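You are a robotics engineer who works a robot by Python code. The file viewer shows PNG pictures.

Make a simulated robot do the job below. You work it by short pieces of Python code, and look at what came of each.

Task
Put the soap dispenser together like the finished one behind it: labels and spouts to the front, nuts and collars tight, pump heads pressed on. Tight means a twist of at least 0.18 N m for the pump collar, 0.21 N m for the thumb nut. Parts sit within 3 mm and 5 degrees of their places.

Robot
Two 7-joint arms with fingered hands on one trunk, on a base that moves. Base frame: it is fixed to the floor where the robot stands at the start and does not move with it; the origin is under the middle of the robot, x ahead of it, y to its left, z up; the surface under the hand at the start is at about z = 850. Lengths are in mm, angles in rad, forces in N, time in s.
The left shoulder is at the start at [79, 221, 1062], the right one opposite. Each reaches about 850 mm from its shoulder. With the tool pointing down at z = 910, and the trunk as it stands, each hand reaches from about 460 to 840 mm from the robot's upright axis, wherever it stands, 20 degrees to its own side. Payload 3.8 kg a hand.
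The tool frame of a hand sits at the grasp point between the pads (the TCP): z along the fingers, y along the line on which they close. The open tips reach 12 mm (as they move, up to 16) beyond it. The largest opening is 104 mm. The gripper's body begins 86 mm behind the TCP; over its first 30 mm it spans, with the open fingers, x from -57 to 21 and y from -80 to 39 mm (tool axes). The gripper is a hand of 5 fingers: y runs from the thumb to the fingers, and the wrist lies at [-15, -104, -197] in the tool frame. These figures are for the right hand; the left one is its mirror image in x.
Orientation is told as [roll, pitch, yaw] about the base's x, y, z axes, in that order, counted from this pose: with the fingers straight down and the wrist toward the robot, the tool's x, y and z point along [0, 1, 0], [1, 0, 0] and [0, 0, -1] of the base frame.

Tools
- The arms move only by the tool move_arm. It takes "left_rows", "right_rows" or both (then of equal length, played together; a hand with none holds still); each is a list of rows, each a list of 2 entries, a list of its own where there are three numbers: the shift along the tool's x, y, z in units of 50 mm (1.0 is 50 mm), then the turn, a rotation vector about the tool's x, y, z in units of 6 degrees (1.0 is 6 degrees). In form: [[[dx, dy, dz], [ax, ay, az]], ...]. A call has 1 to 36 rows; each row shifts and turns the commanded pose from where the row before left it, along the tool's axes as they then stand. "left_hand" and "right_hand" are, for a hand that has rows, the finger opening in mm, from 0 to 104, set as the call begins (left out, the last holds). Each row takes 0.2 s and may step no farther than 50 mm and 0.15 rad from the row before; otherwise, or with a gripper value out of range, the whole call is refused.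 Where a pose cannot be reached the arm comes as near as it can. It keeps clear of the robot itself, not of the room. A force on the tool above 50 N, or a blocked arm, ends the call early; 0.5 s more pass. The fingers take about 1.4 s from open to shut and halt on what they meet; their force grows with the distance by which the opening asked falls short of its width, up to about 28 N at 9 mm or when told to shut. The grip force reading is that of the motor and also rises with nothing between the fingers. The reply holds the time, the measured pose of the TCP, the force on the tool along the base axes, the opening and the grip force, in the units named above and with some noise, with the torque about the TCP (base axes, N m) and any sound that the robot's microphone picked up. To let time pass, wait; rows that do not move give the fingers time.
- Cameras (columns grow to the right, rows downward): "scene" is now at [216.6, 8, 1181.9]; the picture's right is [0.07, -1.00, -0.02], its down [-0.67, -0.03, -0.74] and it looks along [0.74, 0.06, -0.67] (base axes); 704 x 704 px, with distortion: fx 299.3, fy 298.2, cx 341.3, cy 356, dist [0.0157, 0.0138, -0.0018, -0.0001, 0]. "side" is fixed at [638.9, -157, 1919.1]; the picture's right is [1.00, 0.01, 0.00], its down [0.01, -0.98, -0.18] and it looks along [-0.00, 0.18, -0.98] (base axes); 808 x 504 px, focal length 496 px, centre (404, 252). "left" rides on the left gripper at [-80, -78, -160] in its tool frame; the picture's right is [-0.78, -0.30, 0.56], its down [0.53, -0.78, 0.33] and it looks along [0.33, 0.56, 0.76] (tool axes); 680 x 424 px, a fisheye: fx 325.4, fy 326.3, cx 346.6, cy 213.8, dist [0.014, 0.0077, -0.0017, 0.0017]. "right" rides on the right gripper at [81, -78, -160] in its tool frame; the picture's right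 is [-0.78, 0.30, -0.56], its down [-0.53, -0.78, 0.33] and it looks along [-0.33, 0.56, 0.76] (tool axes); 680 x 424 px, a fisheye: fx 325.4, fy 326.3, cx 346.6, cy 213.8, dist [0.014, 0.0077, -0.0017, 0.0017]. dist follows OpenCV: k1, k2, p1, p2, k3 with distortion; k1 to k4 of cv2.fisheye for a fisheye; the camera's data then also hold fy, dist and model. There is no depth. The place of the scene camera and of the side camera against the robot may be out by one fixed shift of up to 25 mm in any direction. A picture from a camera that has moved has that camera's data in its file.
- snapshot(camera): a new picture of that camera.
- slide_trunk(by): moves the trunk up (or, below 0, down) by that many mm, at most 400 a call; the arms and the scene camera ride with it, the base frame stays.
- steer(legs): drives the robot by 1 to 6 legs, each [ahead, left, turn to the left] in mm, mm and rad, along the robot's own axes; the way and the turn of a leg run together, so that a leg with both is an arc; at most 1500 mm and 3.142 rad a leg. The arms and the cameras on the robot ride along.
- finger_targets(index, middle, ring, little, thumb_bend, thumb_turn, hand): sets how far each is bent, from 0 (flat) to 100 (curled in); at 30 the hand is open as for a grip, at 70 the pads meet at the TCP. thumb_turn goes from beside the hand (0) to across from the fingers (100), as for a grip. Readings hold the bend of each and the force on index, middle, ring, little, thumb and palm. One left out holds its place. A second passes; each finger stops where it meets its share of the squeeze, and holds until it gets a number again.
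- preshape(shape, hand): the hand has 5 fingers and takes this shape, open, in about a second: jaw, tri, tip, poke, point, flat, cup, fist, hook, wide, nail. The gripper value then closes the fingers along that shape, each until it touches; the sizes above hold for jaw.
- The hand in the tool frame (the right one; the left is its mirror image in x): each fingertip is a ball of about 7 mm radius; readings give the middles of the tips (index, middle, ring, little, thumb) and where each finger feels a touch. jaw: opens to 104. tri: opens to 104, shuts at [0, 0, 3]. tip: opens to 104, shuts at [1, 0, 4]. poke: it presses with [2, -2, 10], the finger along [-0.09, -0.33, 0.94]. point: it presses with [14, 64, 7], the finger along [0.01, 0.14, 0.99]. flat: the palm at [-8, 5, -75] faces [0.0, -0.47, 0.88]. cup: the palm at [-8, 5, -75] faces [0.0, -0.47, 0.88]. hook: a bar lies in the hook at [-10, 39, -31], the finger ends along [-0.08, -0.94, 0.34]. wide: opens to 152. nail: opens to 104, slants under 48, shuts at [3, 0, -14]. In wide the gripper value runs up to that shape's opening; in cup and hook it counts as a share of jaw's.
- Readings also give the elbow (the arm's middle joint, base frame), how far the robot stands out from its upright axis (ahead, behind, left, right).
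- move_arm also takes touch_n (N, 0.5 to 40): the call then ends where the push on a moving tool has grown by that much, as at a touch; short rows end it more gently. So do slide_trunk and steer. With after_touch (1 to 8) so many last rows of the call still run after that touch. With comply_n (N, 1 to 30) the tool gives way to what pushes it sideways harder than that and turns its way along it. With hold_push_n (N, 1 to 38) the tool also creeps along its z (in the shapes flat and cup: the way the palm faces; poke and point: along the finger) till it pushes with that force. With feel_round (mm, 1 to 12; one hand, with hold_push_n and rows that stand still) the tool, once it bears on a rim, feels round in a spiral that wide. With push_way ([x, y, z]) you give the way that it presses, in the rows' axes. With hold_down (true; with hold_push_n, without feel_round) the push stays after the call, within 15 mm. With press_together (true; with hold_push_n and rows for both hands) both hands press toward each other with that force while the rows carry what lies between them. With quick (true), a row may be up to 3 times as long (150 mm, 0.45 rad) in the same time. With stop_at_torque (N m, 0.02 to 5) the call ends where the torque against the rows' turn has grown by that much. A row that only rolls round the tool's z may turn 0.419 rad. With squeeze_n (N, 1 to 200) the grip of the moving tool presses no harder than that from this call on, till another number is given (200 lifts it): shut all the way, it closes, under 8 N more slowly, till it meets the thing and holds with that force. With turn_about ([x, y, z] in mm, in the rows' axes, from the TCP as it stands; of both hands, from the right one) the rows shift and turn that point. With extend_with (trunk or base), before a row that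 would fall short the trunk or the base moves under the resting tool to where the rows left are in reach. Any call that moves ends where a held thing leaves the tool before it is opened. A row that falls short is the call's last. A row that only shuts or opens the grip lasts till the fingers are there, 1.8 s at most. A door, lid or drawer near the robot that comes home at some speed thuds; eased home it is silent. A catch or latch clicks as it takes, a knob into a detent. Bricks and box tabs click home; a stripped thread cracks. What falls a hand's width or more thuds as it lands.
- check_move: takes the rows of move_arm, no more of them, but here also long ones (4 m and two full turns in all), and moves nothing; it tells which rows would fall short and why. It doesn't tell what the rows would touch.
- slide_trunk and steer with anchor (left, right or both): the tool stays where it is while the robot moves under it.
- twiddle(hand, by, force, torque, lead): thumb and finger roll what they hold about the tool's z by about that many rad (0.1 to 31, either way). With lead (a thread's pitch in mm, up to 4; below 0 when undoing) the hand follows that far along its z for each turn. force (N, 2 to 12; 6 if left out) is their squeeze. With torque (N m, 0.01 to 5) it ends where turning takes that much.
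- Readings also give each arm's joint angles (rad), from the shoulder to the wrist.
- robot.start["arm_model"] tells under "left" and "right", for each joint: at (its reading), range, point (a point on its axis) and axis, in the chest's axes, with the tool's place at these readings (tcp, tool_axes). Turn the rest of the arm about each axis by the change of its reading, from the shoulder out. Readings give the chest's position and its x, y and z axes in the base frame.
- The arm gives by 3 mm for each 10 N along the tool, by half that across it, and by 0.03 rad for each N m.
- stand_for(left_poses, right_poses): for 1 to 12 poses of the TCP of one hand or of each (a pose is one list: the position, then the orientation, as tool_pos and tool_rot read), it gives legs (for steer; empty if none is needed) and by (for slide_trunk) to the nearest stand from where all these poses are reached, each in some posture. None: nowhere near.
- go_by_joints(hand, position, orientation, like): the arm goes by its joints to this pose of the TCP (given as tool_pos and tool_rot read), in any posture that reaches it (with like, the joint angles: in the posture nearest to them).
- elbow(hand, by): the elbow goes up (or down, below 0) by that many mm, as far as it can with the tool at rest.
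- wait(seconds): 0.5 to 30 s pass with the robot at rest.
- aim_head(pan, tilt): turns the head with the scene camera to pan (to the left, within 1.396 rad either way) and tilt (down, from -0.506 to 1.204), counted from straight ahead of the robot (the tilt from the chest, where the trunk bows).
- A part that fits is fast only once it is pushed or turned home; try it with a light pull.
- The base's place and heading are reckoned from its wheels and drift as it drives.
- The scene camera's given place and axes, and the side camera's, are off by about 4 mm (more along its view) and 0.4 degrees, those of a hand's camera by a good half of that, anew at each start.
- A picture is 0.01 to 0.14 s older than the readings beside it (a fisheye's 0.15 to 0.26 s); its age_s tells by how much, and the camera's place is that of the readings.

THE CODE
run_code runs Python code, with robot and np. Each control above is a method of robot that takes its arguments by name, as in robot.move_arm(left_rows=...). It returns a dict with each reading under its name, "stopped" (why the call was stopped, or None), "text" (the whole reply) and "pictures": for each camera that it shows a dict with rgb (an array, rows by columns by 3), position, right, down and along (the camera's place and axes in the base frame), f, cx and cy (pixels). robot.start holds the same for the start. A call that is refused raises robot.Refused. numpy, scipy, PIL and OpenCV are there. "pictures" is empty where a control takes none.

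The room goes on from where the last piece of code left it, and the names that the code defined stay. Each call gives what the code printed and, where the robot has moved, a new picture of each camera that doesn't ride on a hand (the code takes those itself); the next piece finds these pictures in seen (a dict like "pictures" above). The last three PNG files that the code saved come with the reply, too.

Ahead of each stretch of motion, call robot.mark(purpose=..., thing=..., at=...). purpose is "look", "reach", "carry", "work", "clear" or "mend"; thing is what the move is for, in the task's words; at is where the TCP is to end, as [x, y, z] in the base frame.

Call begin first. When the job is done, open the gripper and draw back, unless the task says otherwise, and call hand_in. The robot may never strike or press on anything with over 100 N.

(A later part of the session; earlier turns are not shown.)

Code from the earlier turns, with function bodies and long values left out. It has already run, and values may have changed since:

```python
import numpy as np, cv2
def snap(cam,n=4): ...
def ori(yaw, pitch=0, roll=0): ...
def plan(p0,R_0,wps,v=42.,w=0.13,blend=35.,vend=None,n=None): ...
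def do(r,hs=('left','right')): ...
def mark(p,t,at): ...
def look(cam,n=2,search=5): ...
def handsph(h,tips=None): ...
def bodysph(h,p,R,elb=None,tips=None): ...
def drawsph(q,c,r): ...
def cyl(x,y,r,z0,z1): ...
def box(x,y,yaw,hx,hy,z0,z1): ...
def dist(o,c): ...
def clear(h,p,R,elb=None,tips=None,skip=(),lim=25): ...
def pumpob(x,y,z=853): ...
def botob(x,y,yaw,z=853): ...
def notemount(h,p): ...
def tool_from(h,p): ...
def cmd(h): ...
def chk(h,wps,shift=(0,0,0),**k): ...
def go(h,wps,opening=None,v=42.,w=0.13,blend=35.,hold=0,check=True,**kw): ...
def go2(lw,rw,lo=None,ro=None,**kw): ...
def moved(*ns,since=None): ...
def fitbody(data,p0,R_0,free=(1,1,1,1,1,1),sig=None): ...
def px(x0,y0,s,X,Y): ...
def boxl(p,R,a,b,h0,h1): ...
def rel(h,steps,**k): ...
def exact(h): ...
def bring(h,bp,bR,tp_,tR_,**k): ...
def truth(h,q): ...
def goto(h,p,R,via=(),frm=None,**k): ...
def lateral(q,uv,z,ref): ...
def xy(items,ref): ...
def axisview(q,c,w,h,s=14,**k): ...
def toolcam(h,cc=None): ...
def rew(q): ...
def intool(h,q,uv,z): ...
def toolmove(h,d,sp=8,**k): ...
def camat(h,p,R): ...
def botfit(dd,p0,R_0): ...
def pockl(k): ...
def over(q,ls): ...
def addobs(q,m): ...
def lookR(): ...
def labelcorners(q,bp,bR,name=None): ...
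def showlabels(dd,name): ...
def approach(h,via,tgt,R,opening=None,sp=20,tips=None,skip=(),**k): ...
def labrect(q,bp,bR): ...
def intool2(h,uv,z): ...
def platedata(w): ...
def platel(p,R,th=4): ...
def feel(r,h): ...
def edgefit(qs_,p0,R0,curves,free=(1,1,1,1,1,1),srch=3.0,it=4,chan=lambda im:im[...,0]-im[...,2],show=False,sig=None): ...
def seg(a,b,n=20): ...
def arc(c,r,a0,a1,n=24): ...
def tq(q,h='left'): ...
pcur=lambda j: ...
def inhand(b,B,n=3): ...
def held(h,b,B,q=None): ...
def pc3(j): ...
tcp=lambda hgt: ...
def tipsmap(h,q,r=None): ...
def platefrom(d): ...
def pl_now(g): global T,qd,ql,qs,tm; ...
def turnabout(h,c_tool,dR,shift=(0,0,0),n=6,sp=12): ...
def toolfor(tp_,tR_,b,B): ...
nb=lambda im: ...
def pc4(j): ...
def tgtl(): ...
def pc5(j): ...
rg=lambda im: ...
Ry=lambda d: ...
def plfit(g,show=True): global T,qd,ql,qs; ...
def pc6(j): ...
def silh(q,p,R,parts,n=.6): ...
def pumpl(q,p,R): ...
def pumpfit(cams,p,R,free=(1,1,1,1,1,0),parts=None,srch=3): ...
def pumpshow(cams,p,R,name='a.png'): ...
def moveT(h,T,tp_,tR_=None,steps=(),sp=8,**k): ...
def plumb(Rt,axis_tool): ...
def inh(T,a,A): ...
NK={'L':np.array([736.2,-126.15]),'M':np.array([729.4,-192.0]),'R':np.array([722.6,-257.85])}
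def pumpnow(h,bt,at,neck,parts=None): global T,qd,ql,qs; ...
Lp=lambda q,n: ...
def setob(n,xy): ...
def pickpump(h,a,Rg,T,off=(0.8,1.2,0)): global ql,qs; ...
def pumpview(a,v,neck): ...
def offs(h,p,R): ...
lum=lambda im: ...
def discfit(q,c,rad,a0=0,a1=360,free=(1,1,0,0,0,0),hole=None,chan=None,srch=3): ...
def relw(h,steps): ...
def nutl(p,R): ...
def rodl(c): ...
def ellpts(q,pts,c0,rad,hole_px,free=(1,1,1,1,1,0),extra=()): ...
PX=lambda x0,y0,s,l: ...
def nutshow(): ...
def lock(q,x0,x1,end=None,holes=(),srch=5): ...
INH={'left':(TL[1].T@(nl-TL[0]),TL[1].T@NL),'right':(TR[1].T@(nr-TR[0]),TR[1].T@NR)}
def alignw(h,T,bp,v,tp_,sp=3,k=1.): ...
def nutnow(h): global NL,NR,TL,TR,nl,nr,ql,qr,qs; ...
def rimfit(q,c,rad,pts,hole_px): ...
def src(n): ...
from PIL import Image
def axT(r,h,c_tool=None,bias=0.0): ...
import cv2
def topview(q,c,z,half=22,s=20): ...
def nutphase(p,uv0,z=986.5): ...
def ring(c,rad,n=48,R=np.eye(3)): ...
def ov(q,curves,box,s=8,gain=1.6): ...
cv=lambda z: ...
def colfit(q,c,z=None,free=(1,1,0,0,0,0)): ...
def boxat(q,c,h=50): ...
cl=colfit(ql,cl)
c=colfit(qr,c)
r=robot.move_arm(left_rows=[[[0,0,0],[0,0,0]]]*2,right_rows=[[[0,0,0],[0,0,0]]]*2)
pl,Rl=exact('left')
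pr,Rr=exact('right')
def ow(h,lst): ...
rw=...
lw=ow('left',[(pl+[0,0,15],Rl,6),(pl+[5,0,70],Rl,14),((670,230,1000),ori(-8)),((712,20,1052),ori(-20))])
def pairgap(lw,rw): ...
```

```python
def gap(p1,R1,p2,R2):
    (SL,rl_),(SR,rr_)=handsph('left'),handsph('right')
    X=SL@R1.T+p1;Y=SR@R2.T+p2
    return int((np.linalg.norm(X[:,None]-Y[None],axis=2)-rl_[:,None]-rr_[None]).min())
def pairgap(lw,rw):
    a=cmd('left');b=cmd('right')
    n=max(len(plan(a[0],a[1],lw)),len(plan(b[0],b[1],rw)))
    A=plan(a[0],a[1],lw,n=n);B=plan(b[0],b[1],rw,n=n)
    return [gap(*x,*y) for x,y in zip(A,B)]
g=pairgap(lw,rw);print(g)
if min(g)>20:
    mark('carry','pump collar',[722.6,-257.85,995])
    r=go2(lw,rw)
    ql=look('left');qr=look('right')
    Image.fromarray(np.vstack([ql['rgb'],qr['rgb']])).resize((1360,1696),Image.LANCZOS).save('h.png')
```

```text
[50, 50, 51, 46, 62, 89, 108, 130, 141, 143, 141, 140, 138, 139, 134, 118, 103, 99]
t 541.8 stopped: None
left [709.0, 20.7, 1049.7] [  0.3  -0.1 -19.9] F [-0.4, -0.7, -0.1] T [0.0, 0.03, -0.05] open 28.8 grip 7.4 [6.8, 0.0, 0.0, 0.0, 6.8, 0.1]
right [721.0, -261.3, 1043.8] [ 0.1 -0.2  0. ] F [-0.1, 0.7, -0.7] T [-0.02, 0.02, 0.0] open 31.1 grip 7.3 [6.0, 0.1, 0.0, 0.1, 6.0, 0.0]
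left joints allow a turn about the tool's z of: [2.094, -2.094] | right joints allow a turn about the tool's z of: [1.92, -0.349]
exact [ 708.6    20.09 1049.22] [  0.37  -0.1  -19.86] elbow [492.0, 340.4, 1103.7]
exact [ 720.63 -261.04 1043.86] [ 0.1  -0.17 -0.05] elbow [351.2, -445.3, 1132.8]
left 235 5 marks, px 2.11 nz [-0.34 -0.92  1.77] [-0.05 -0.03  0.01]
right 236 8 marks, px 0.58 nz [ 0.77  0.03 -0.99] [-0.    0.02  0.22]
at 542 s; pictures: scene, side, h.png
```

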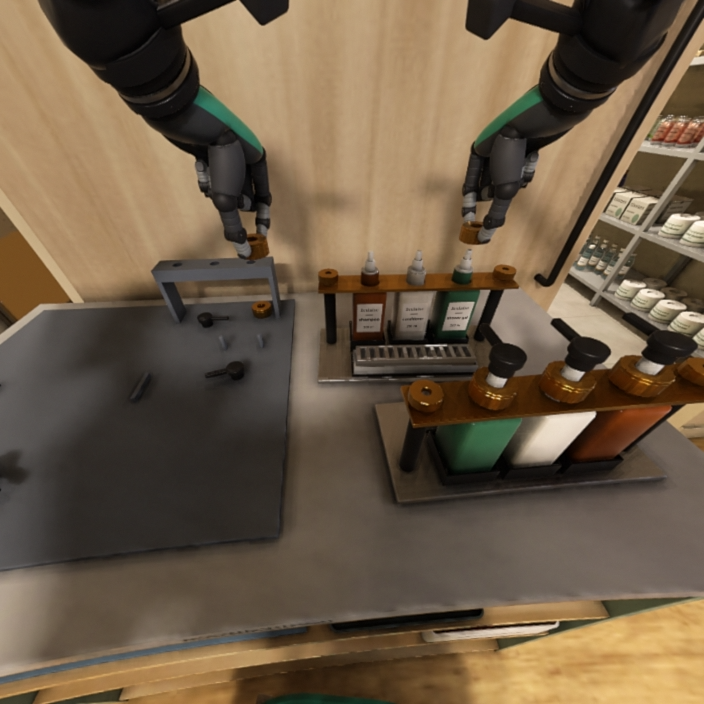

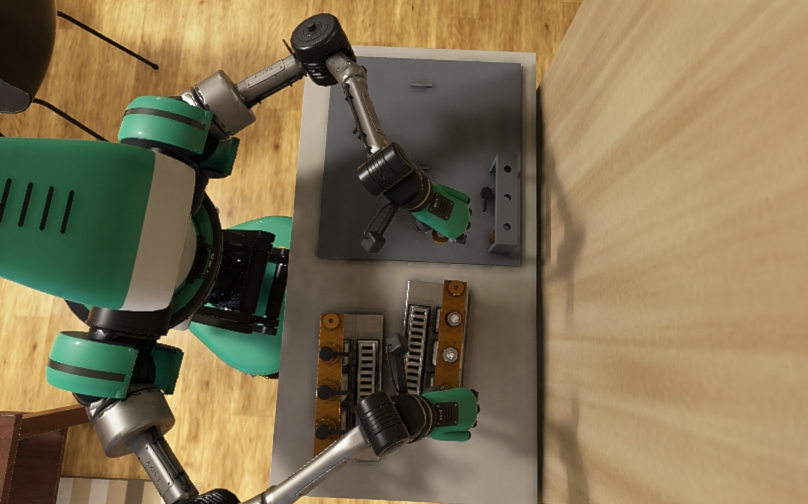

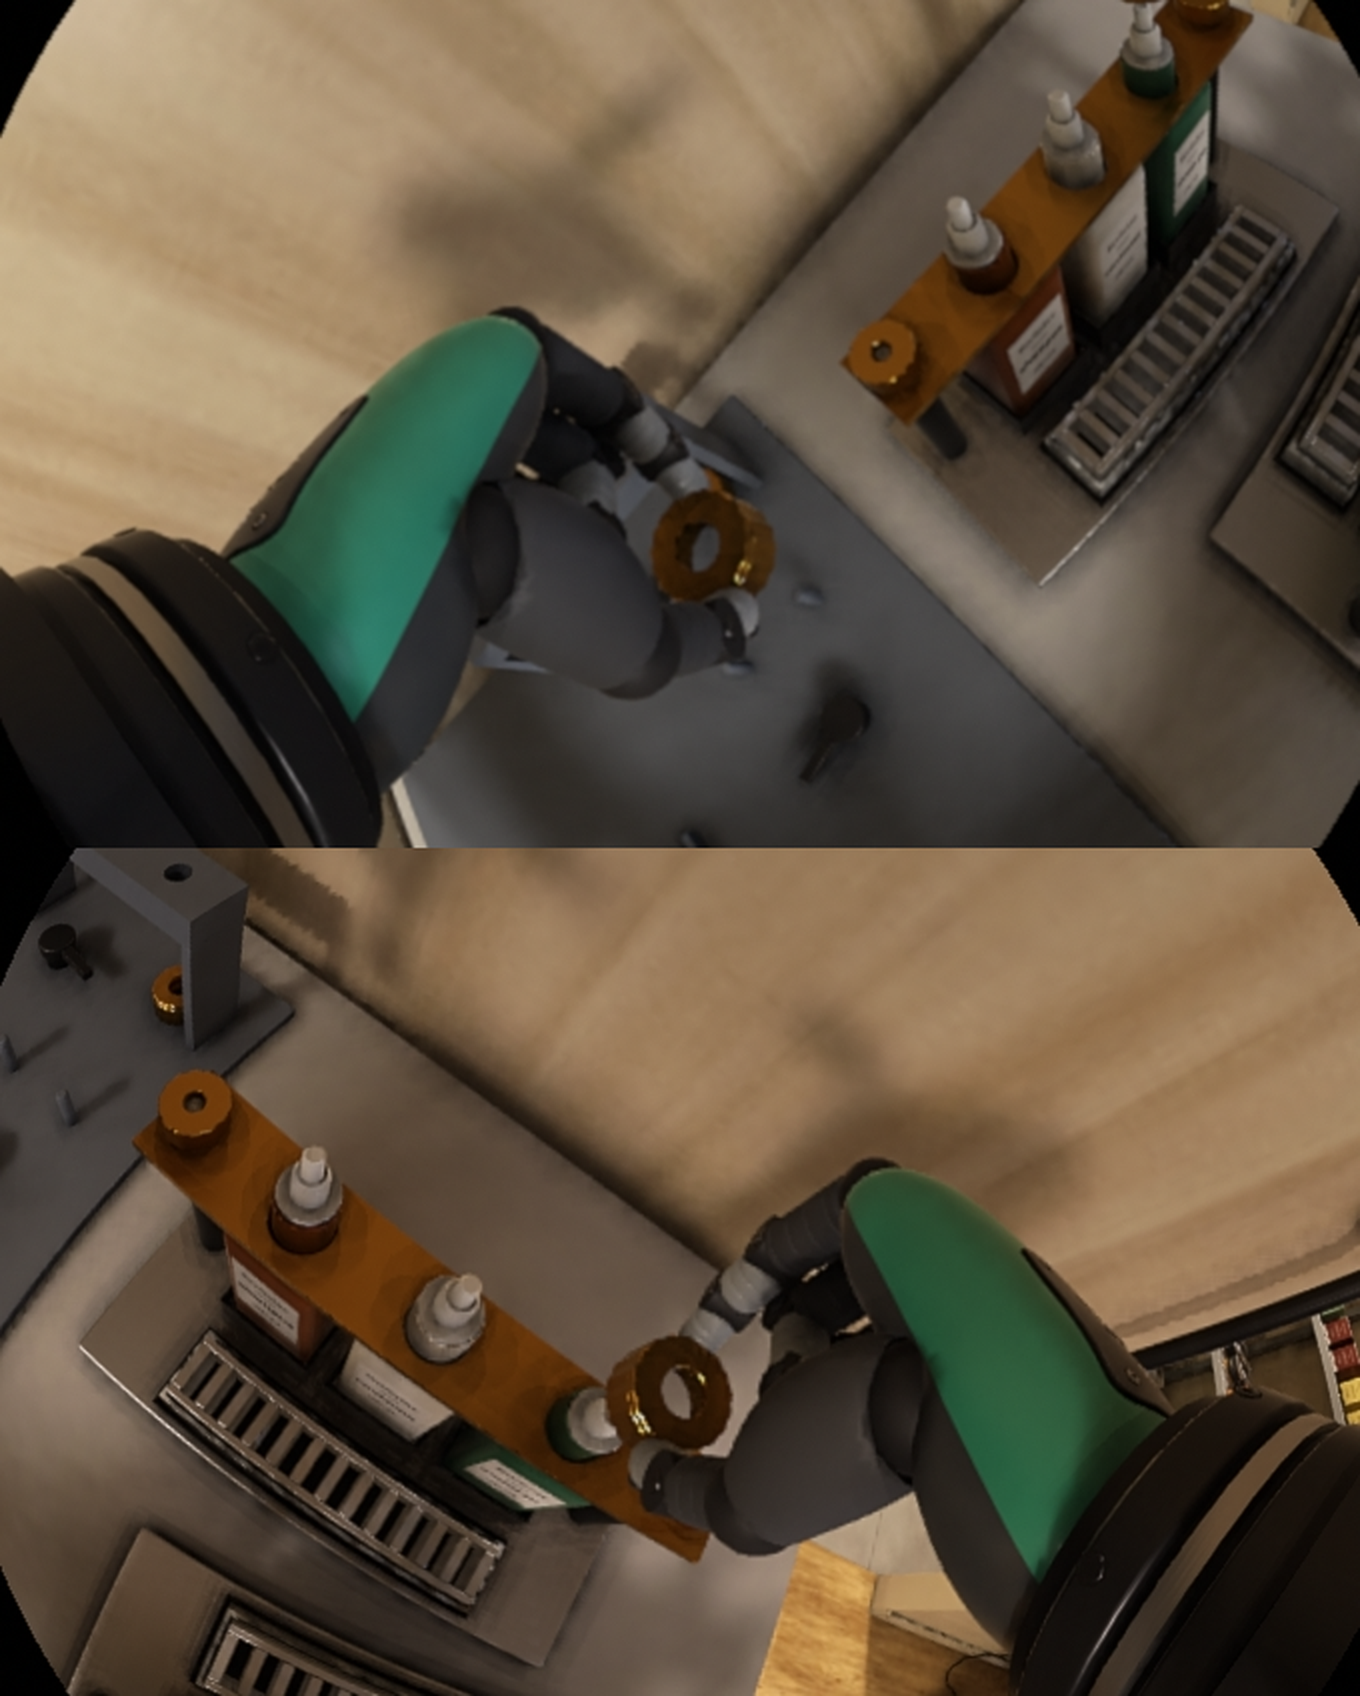

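```python
def lockP(q,h):
    return lock(q,-60,105,None,(0.0,66.2)) if h=='right' else lock(q,-100,110,None,())
def coll(p,R): return [ring(p,17.8,R=R),ring(p,7.6,R=R),ring(p-19*R[:,2],17.8,R=R)]
def pumpc(xy): return [ring((*xy,990.5),12),ring((*xy,1003.5),7),ring((*xy,1016),4)]
def colnow(h,k,fit=False,lk=None,s=7,hb=62):
    q=look(h);T=truth(h,q);q2,sh=lock(q,*lk) if lk else lockP(q,h);T=(T[0]+sh,T[1])
    p,R=T[0]+T[1]@INH[h][0],T[1]@INH[h][1]
    if fit:
        def cv(j):
            d=R.T@(p-q2['position']);az=np.degrees(np.arctan2(d[1],d[0]))-90
            return [arc((0,0,0),17.7,az+35,az+150,40),arc((0,0,0),7.7,az+190,az+350,20),arc((0,0,-19),17.7,az+215,az+325,24)]
        p,R=edgefit([q2],p,R,cv,free=fit,chan=rg,srch=2.5,it=5)
    print(h,'TCP',T[0],'collar top - neck',p-np.r_[NK[k],0],'tilt',np.degrees(R[:2,2]))
    return q2,T,p,R,ov(q2,coll(p,R)+sum([pumpc(NK[x]) for x in 'LMR'],[]),boxat(q2,p-[0,0,20],hb),s)
q2,T,pc_,Rc_,im=colnow('right','R')
qs=look('scene')
im2=ov(qs,coll(pc_,Rc_)+pumpc(NK['R']),(430,205,554,329),7,1.2)
im3=ov(q2,sum([pumpc(NK[x]) for x in 'LMR'],[]),(110,130,358,254),7)
Image.fromarray(np.vstack([np.hstack([im,im2]),im3])).save('a.png')
```

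```text
right 237 8 marks, px 0.55 nz [ 0.78  0.05 -0.95] [-0.01  0.02  0.22]
edgefit [ 727.17 -192.81  972.  ] [ 0.    0.   84.15] n 116 med px 0.23
right TCP [ 723.44 -259.94 1042.95] collar top - neck [   0.93   -1.4  1045.79] tilt [-0.16 -0.19]
scene 238 11 marks, px 0.43 nz [-0.65 -0.59  0.19] [0.01 0.01 0.02]
at 542 s; pictures: a.png
```

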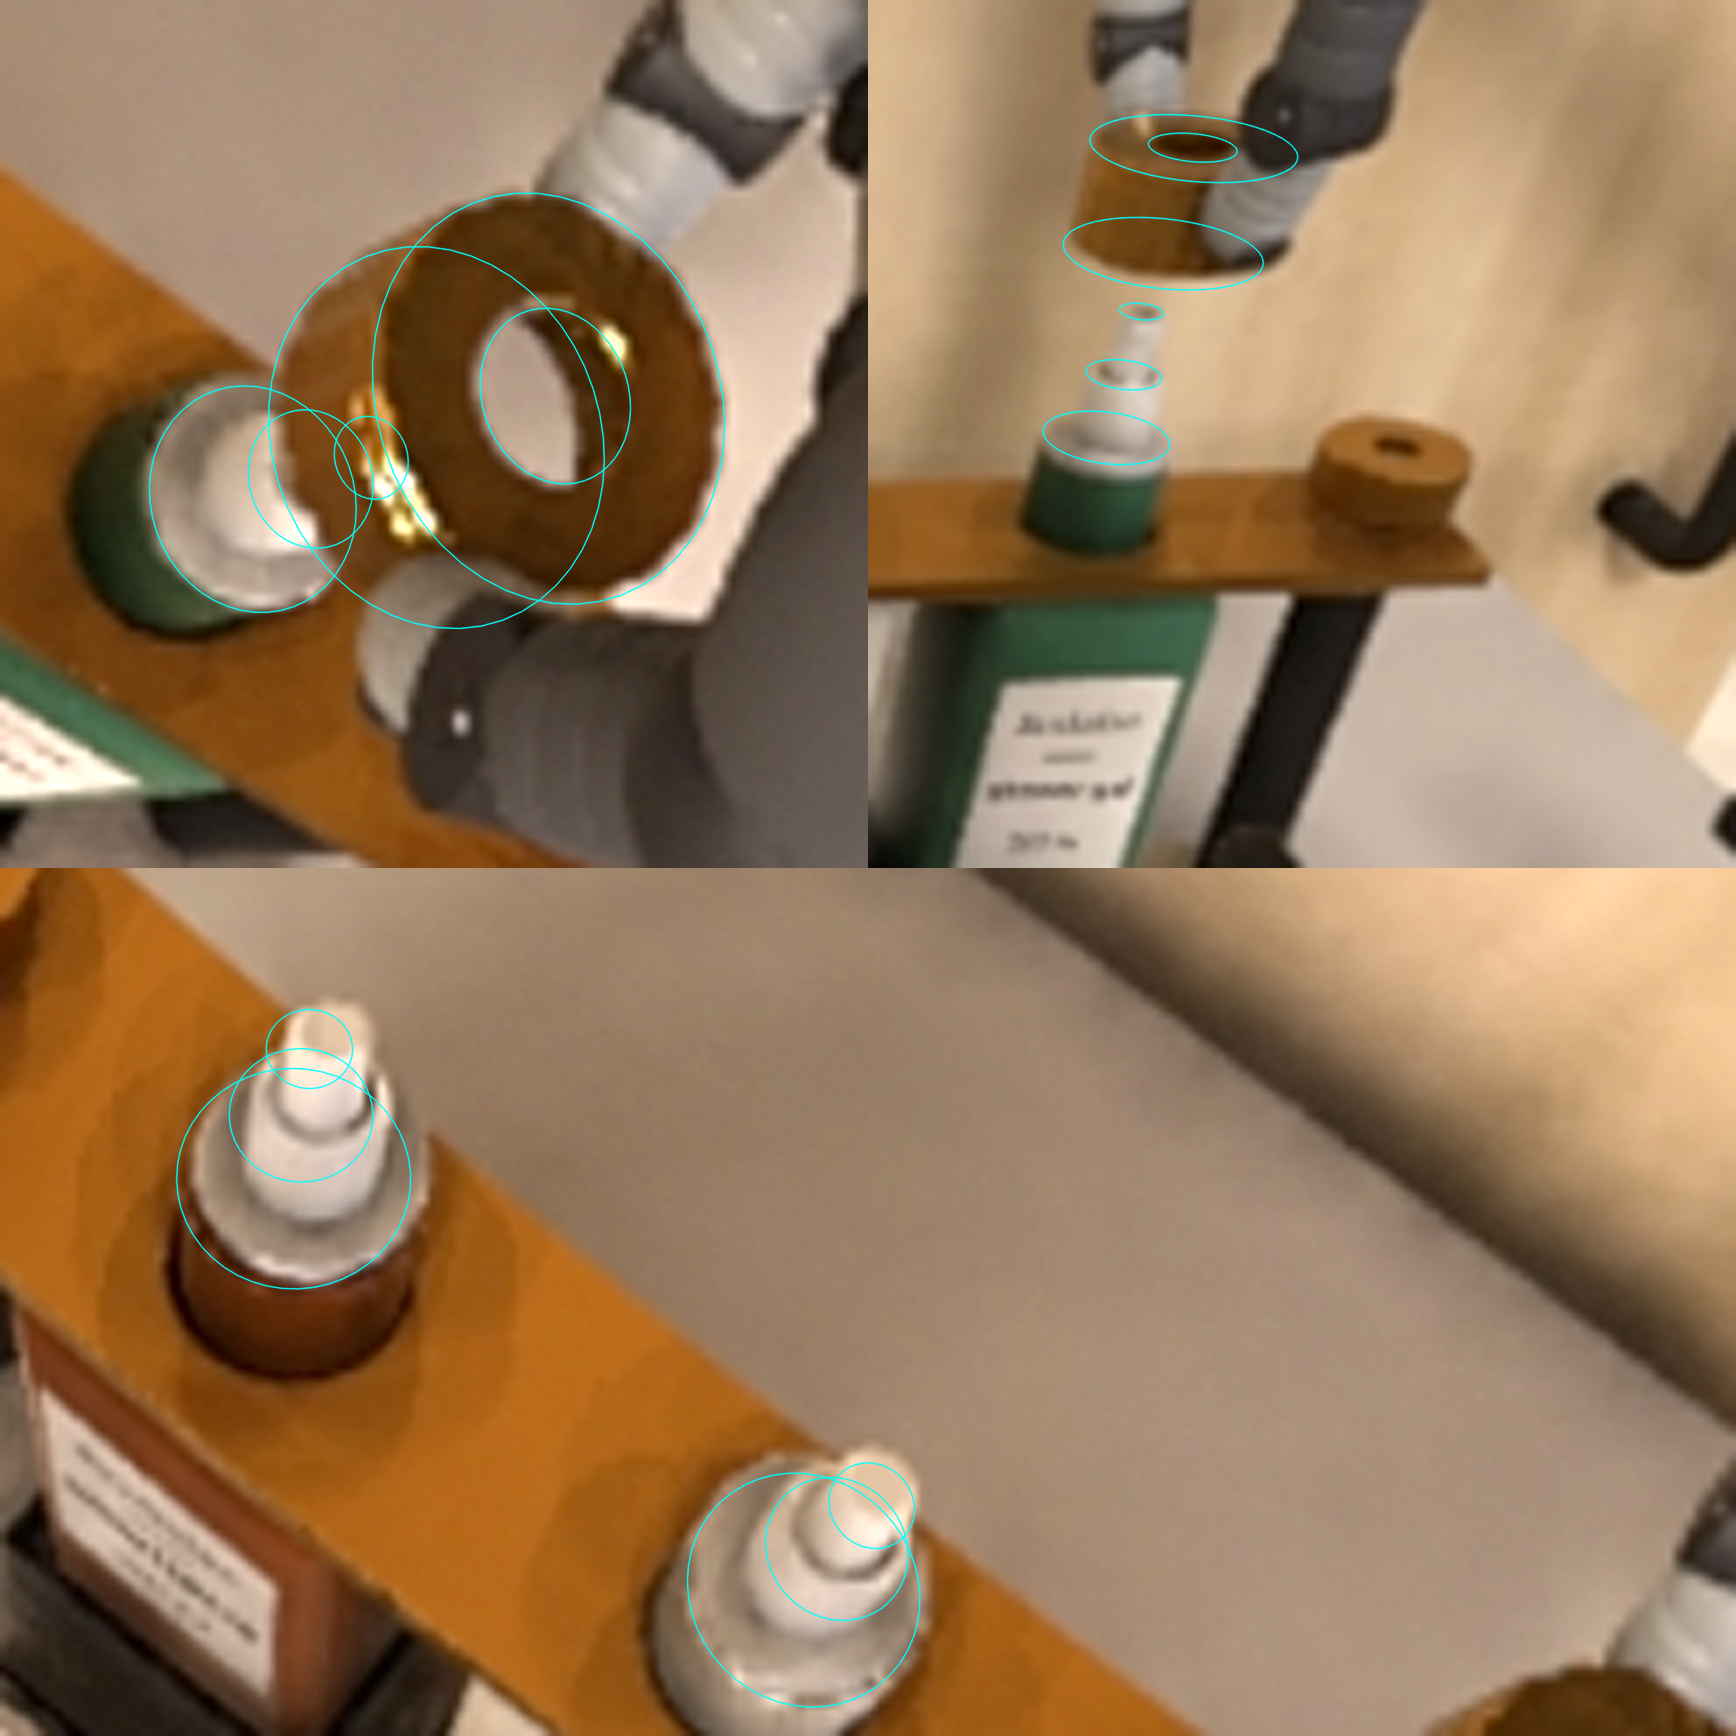

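```python
r=rel('right',[((-0.4,1.5,-8),0,8),((-0.4,1.5,-32),0,8)],touch_n=3)
q2,T,pc_,Rc_,im=colnow('right','R')
qs=look('scene')
im2=ov(qs,[],(430,215,554,339),7,1.2)
Image.fromarray(np.hstack([im,ov(q2,[],boxat(q2,pc_-[0,0,20],62),7)])).save('a.png')
```

```text
t 544.5 stopped: None
right [720.3, -259.7, 1012.2] [ 0.1 -0.2  0. ] F [0.4, -0.1, 0.1] T [-0.02, 0.0, -0.01] open 30.3 grip 7.3 [6.0, 0.1, 0.0, 0.0, 6.0, 0.0]
right joints allow a turn about the tool's z of: [1.92, -0.349]
exact [ 719.62 -258.71 1011.97] [ 0.06 -0.18  0.03] elbow [348.9, -448.4, 1122.2]
right 239 5 marks, px 1.00 nz [ 0.83 -0.35  0.02] [-0.04  0.   -0.01]
edgefit [ 727.38 -193.59  972.  ] [ 0.    0.   84.15] n 114 med px 0.24
right TCP [ 721.66 -256.91 1011.82] collar top - neck [  -0.85    1.64 1014.65] tilt [-0.18 -0.08]
scene 240 11 marks, px 0.43 nz [-0.63 -0.64  0.14] [0.02 0.   0.01]
at 545 s; pictures: scene, side, a.png
```

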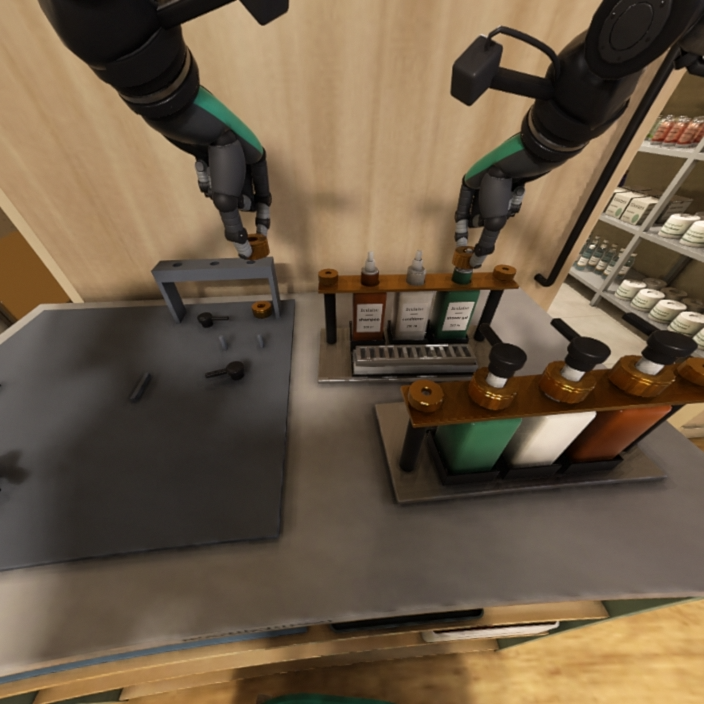

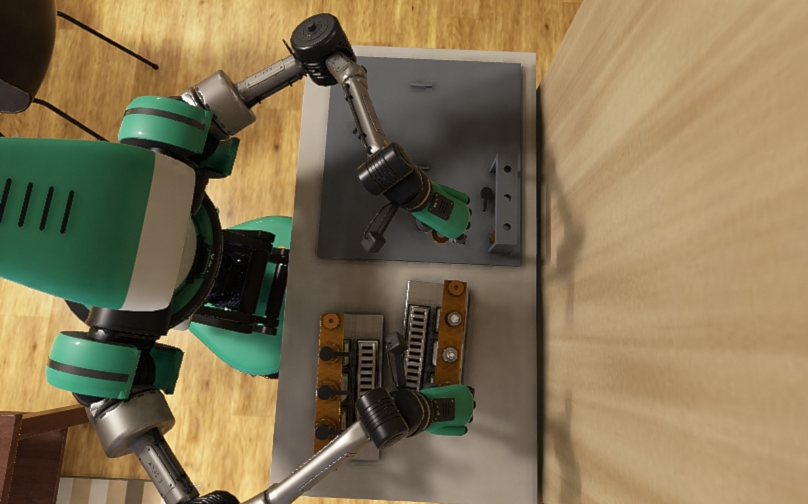

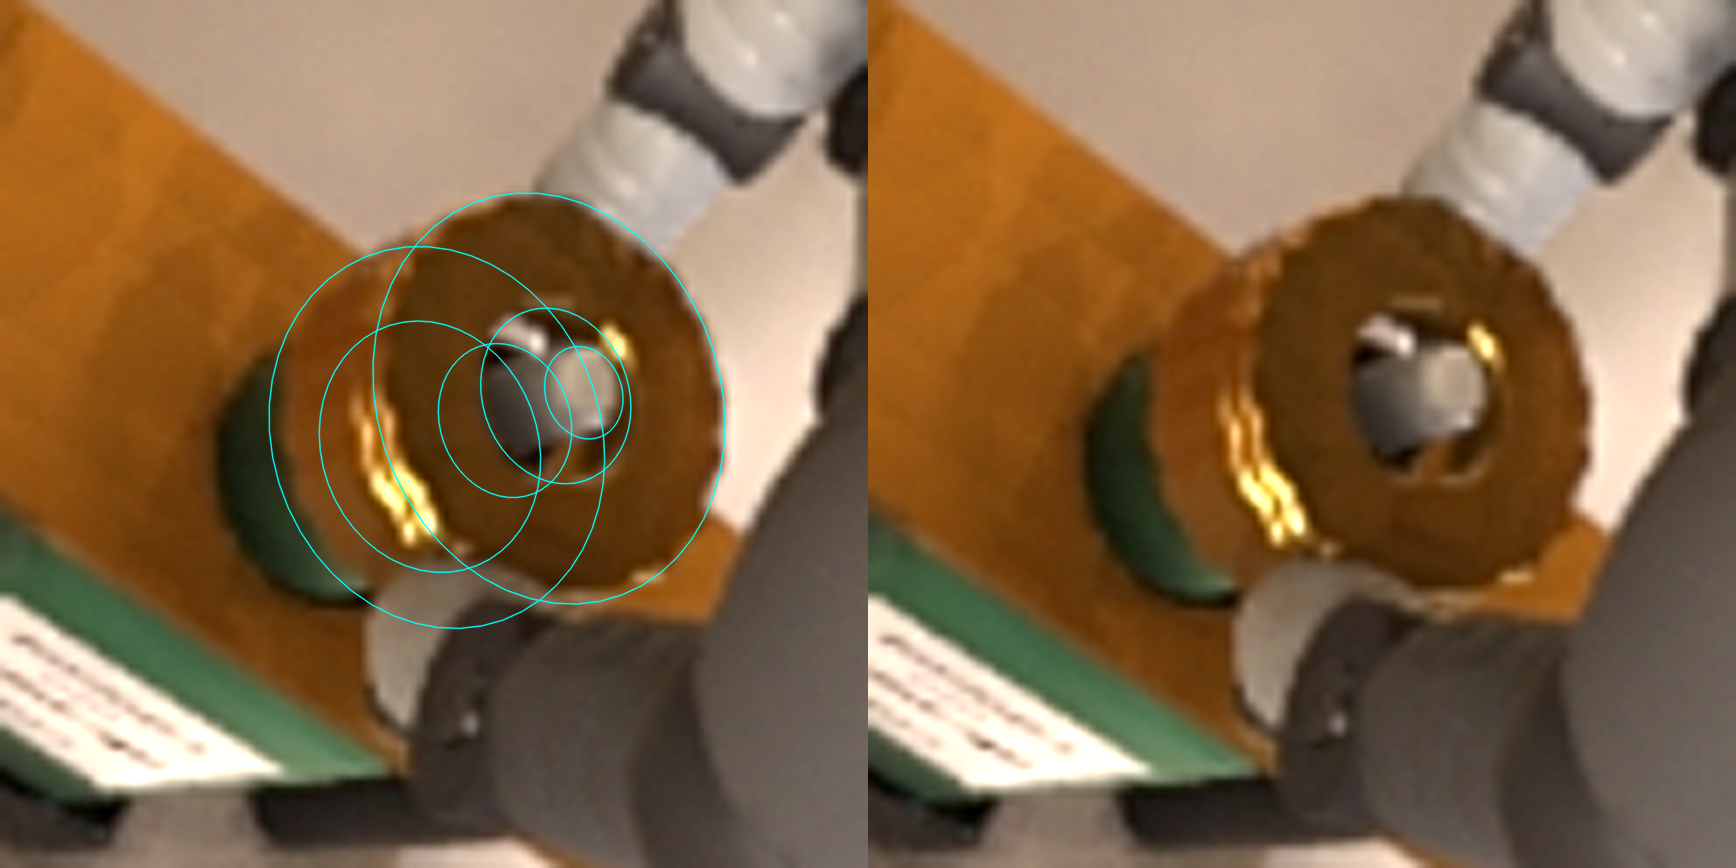

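```python
r=rel('right',[((0.5,-1.0,-2.5),0,1.5),((0.5,-1.0,-19),0,2.0)],touch_n=2.5)
q2,T,pc_,Rc_,im=colnow('right','R');feel(r,'right')
qs=look('scene')
im2=ov(qs,[],(430,215,554,339),7,1.2)
Image.fromarray(np.hstack([im,im2])).save('a.png')
```

```text
t 546.6 stopped: stopped in row 8 (right hand): the force on the tool changed by as much as was asked; the commanded pose now lies on the row's line, as far along as the tool got
right [719.8, -259.1, 1005.4] [ 0.1 -0.2  0. ] F [-0.9, 0.9, 0.3] T [0.01, -0.04, 0.0] open 30.3 grip 7.3 [6.2, 0.0, 0.0, 0.0, 6.1, 0.0]
right joints allow a turn about the tool's z of: [1.92, -0.349] | stopped in row 8 (right hand): the force on the tool changed by as much as was asked; the commanded pose now lies on the row's line, as far along as the tool got
exact [ 719.93 -259.05 1005.4 ] [ 0.09 -0.19  0.01] elbow [347.2, -448.4, 1116.7]
right 241 5 marks, px 1.08 nz [-0.27  0.14 -0.32] [-0.02  0.08 -0.01]
edgefit [ 727.38 -193.55  972.  ] [ 0.    0.   84.15] n 117 med px 0.27
right TCP [ 721.48 -257.7  1005.  ] collar top - neck [  -1.03    0.85 1007.83] tilt [-0.14 -0.15]
[0.2, 22.3, 3.6] [-8.3, -1.7, -58.3] [-0.2, -21.8, 2.9] ['right_touch: [[-0.1, 18.1, 4.5], -, -, -, [-0.6, -17.2, 3.1]]']
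scene 242 11 marks, px 0.38 nz [-0.85 -0.68  0.19] [0.01 0.   0.01]
at 547 s; pictures: scene, side, a.png
```

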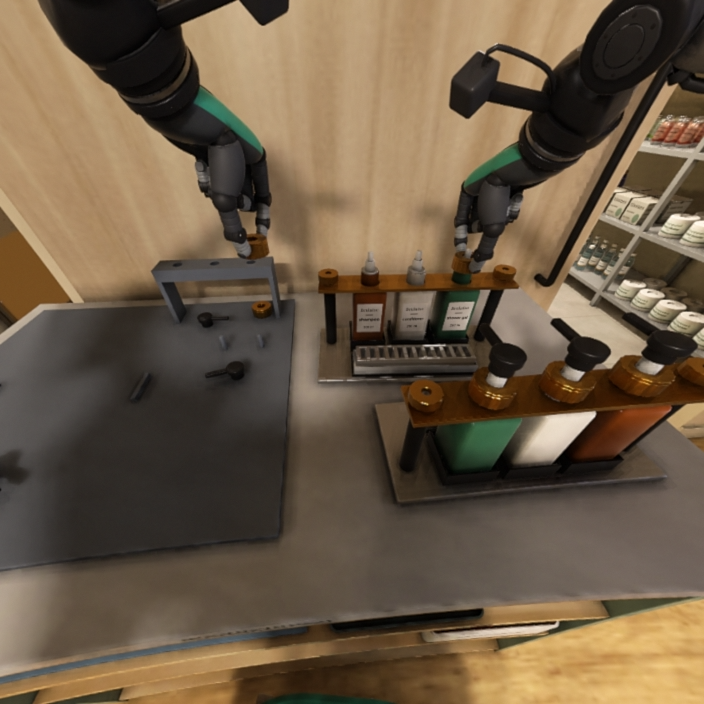

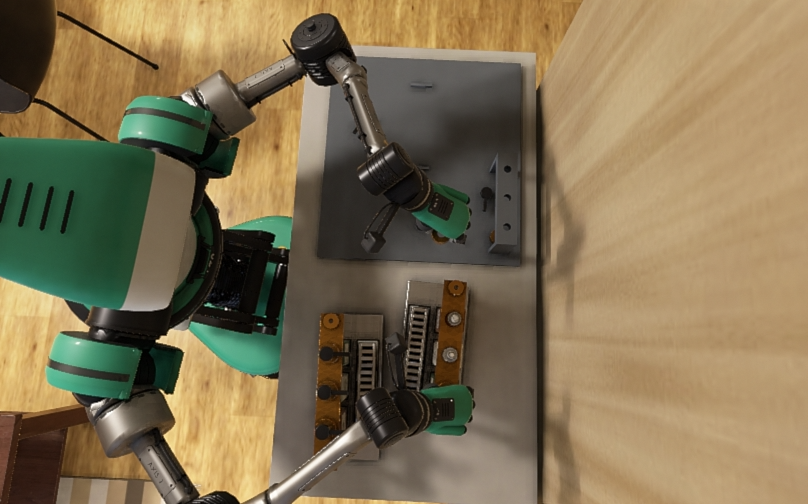

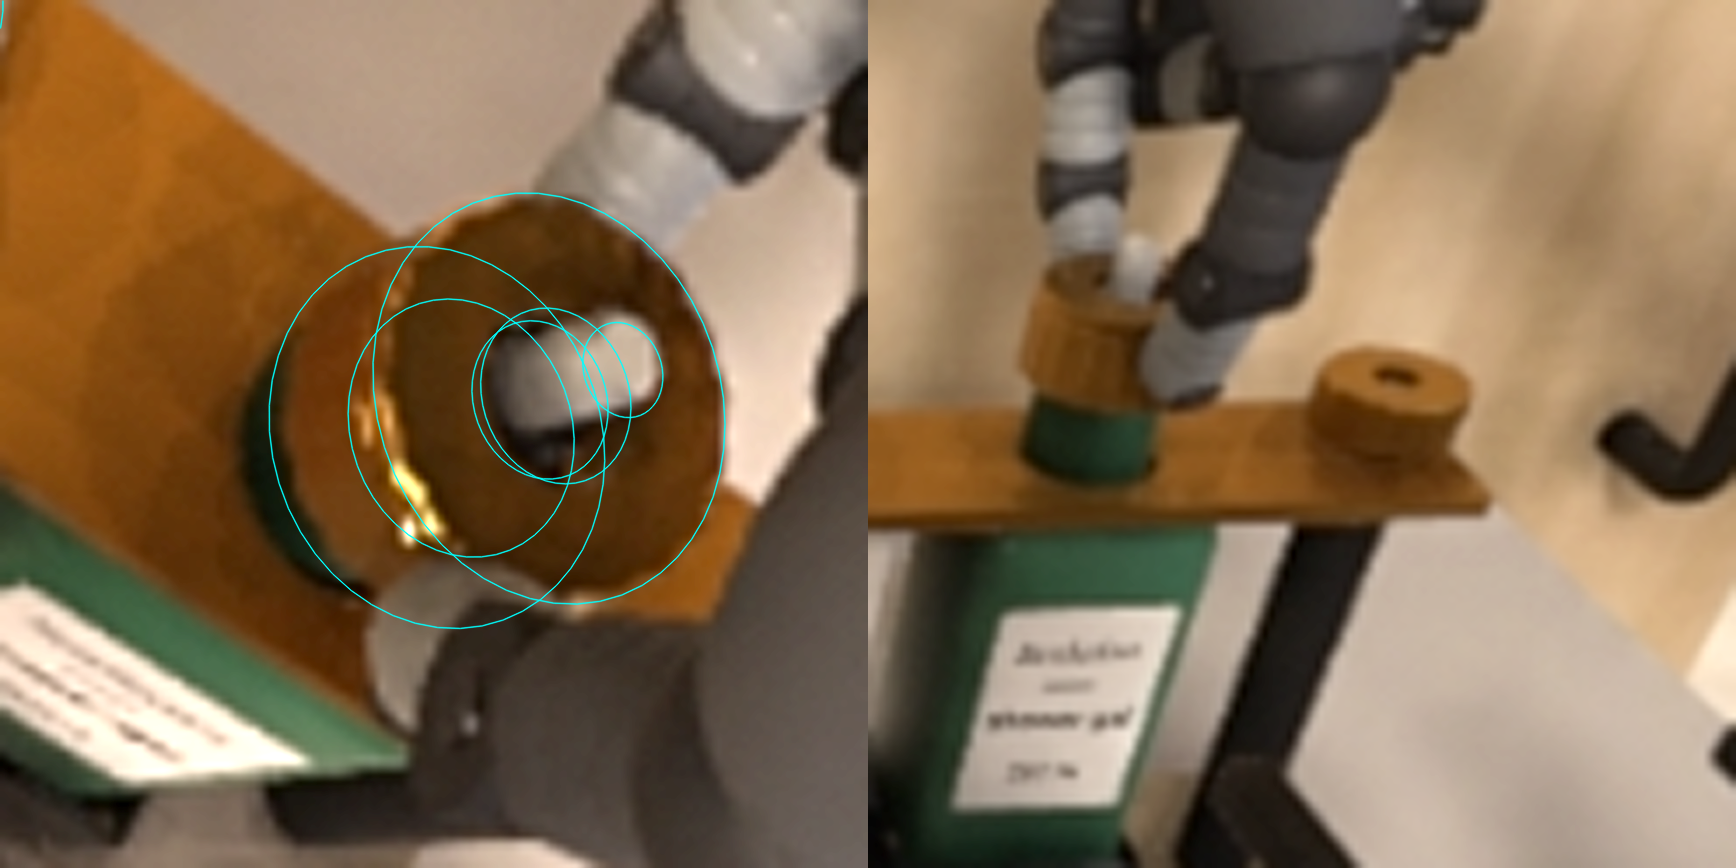

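```python
r=rel('right',[((1.4,-0.6,0.3),0,0.8),((1.4,-0.6,-13),0,1.8)],touch_n=3)
q2,T,pc_,Rc_,im=colnow('right','R');feel(r,'right')
qs=look('scene')
im2=ov(qs,[],(430,215,554,339),7,1.2)
Image.fromarray(np.hstack([im,im2])).save('a.png')
```

```text
t 548.3 stopped: stopped in row 6 (right hand): the force on the tool changed by as much as was asked; the commanded pose now lies on the row's line, as far along as the tool got
right [722.2, -259.3, 1004.7] [ 0.1 -0.3  0. ] F [-0.2, 0.3, 1.5] T [-0.01, -0.04, 0.0] open 30.4 grip 7.2 [6.5, 0.1, 0.0, 0.0, 6.5, 0.1]
right joints allow a turn about the tool's z of: [1.92, -0.349] | stopped in row 6 (right hand): the force on the tool changed by as much as was asked; the commanded pose now lies on the row's line, as far along as the tool got
exact [ 722.3  -259.55 1004.63] [ 0.07 -0.29  0.04] elbow [347.9, -448.1, 1116.6]
right 243 5 marks, px 0.91 nz [-0.68  0.23 -0.17] [-0.    0.07 -0.03]
edgefit [ 727.18 -193.26  972.  ] [ 0.    0.   84.15] n 116 med px 0.24
right TCP [ 723.6  -258.65 1004.3 ] collar top - neck [   1.09   -0.1  1007.14] tilt [-0.23 -0.14]
[0.2, 22.3, 3.6] [-8.3, -1.7, -58.3] [-0.2, -21.8, 2.9] ['right_touch: [[0.5, 17.6, 4.1], -, -, -, [-1.4, -17.7, 2.5]]']
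scene 244 11 marks, px 0.43 nz [-0.66 -0.47  0.18] [ 0.02  0.01 -0.01]
at 548 s; pictures: scene, side, a.png
```

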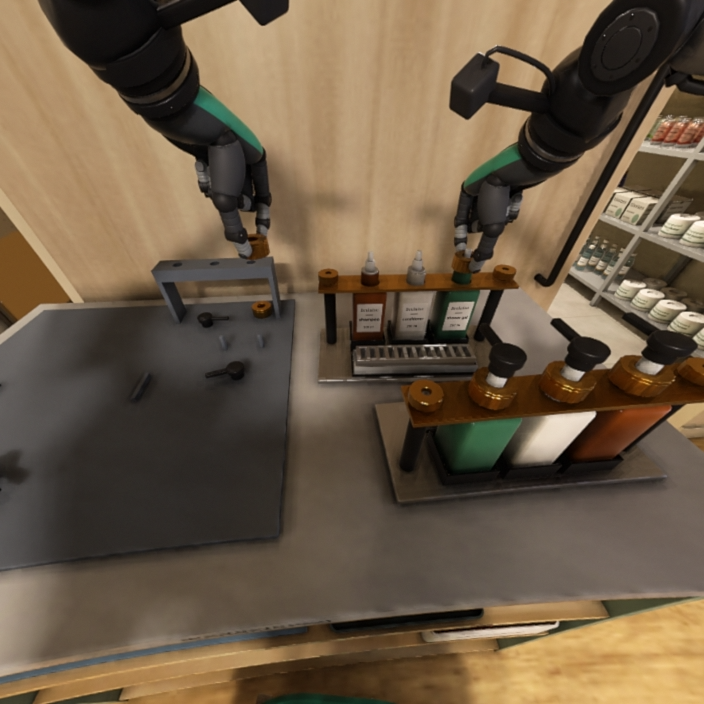

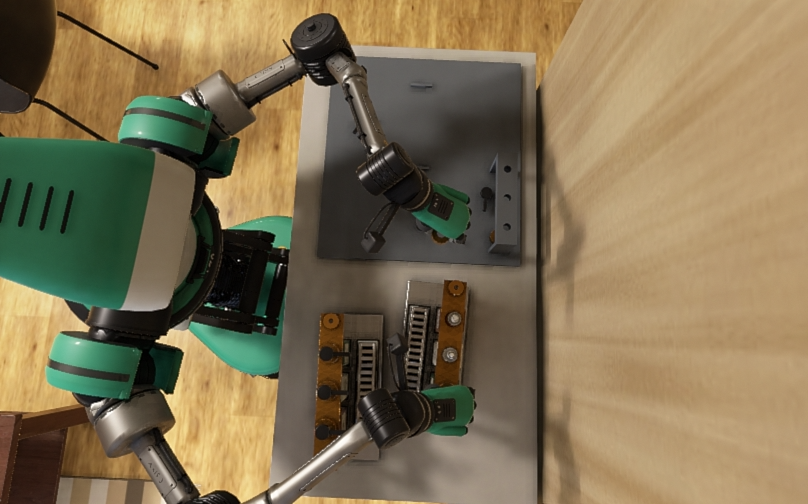

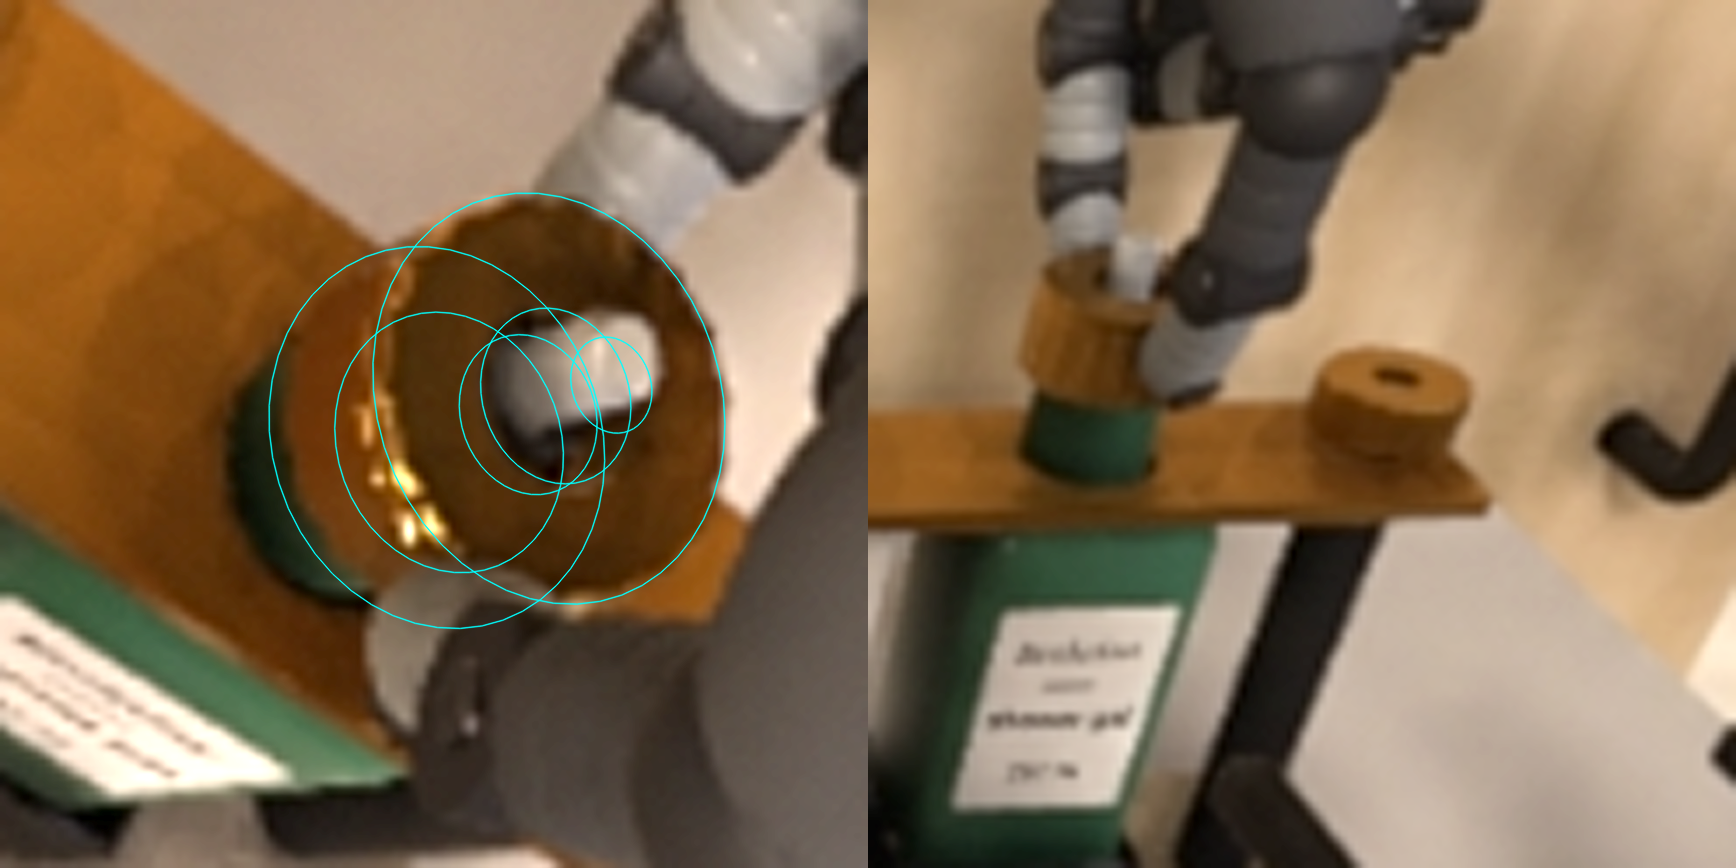

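```python
def holeview(q,p,R,dz=0,half=20,s=22,gain=1.8):
    im=topview(q,p,p[2]+dz,half,s);im=np.clip(255*(im/255.*gain)**0.7,0,255).astype(np.uint8)
    c=int(half*s)
    for rad in (4,7,7.6,17.8): cv2.circle(im,(c,c),int(rad*s),(0,255,255),1,cv2.LINE_AA)
    return im
def hq(h,q2,n=16):
    p=snap(h,n);o=dict(q2);o['rgb']=p['rgb'];return o
qq=hq('right',q2)
Image.fromarray(np.vstack([np.hstack([holeview(qq,pc_,Rc_),holeview(qq,pc_,Rc_,1016-pc_[2])]),np.hstack([holeview(qq,pc_,Rc_,1003.5-pc_[2]),holeview(qq,pc_,Rc_,972-pc_[2])])])).save('a.png')
```

```text
at 548 s; pictures: a.png
```

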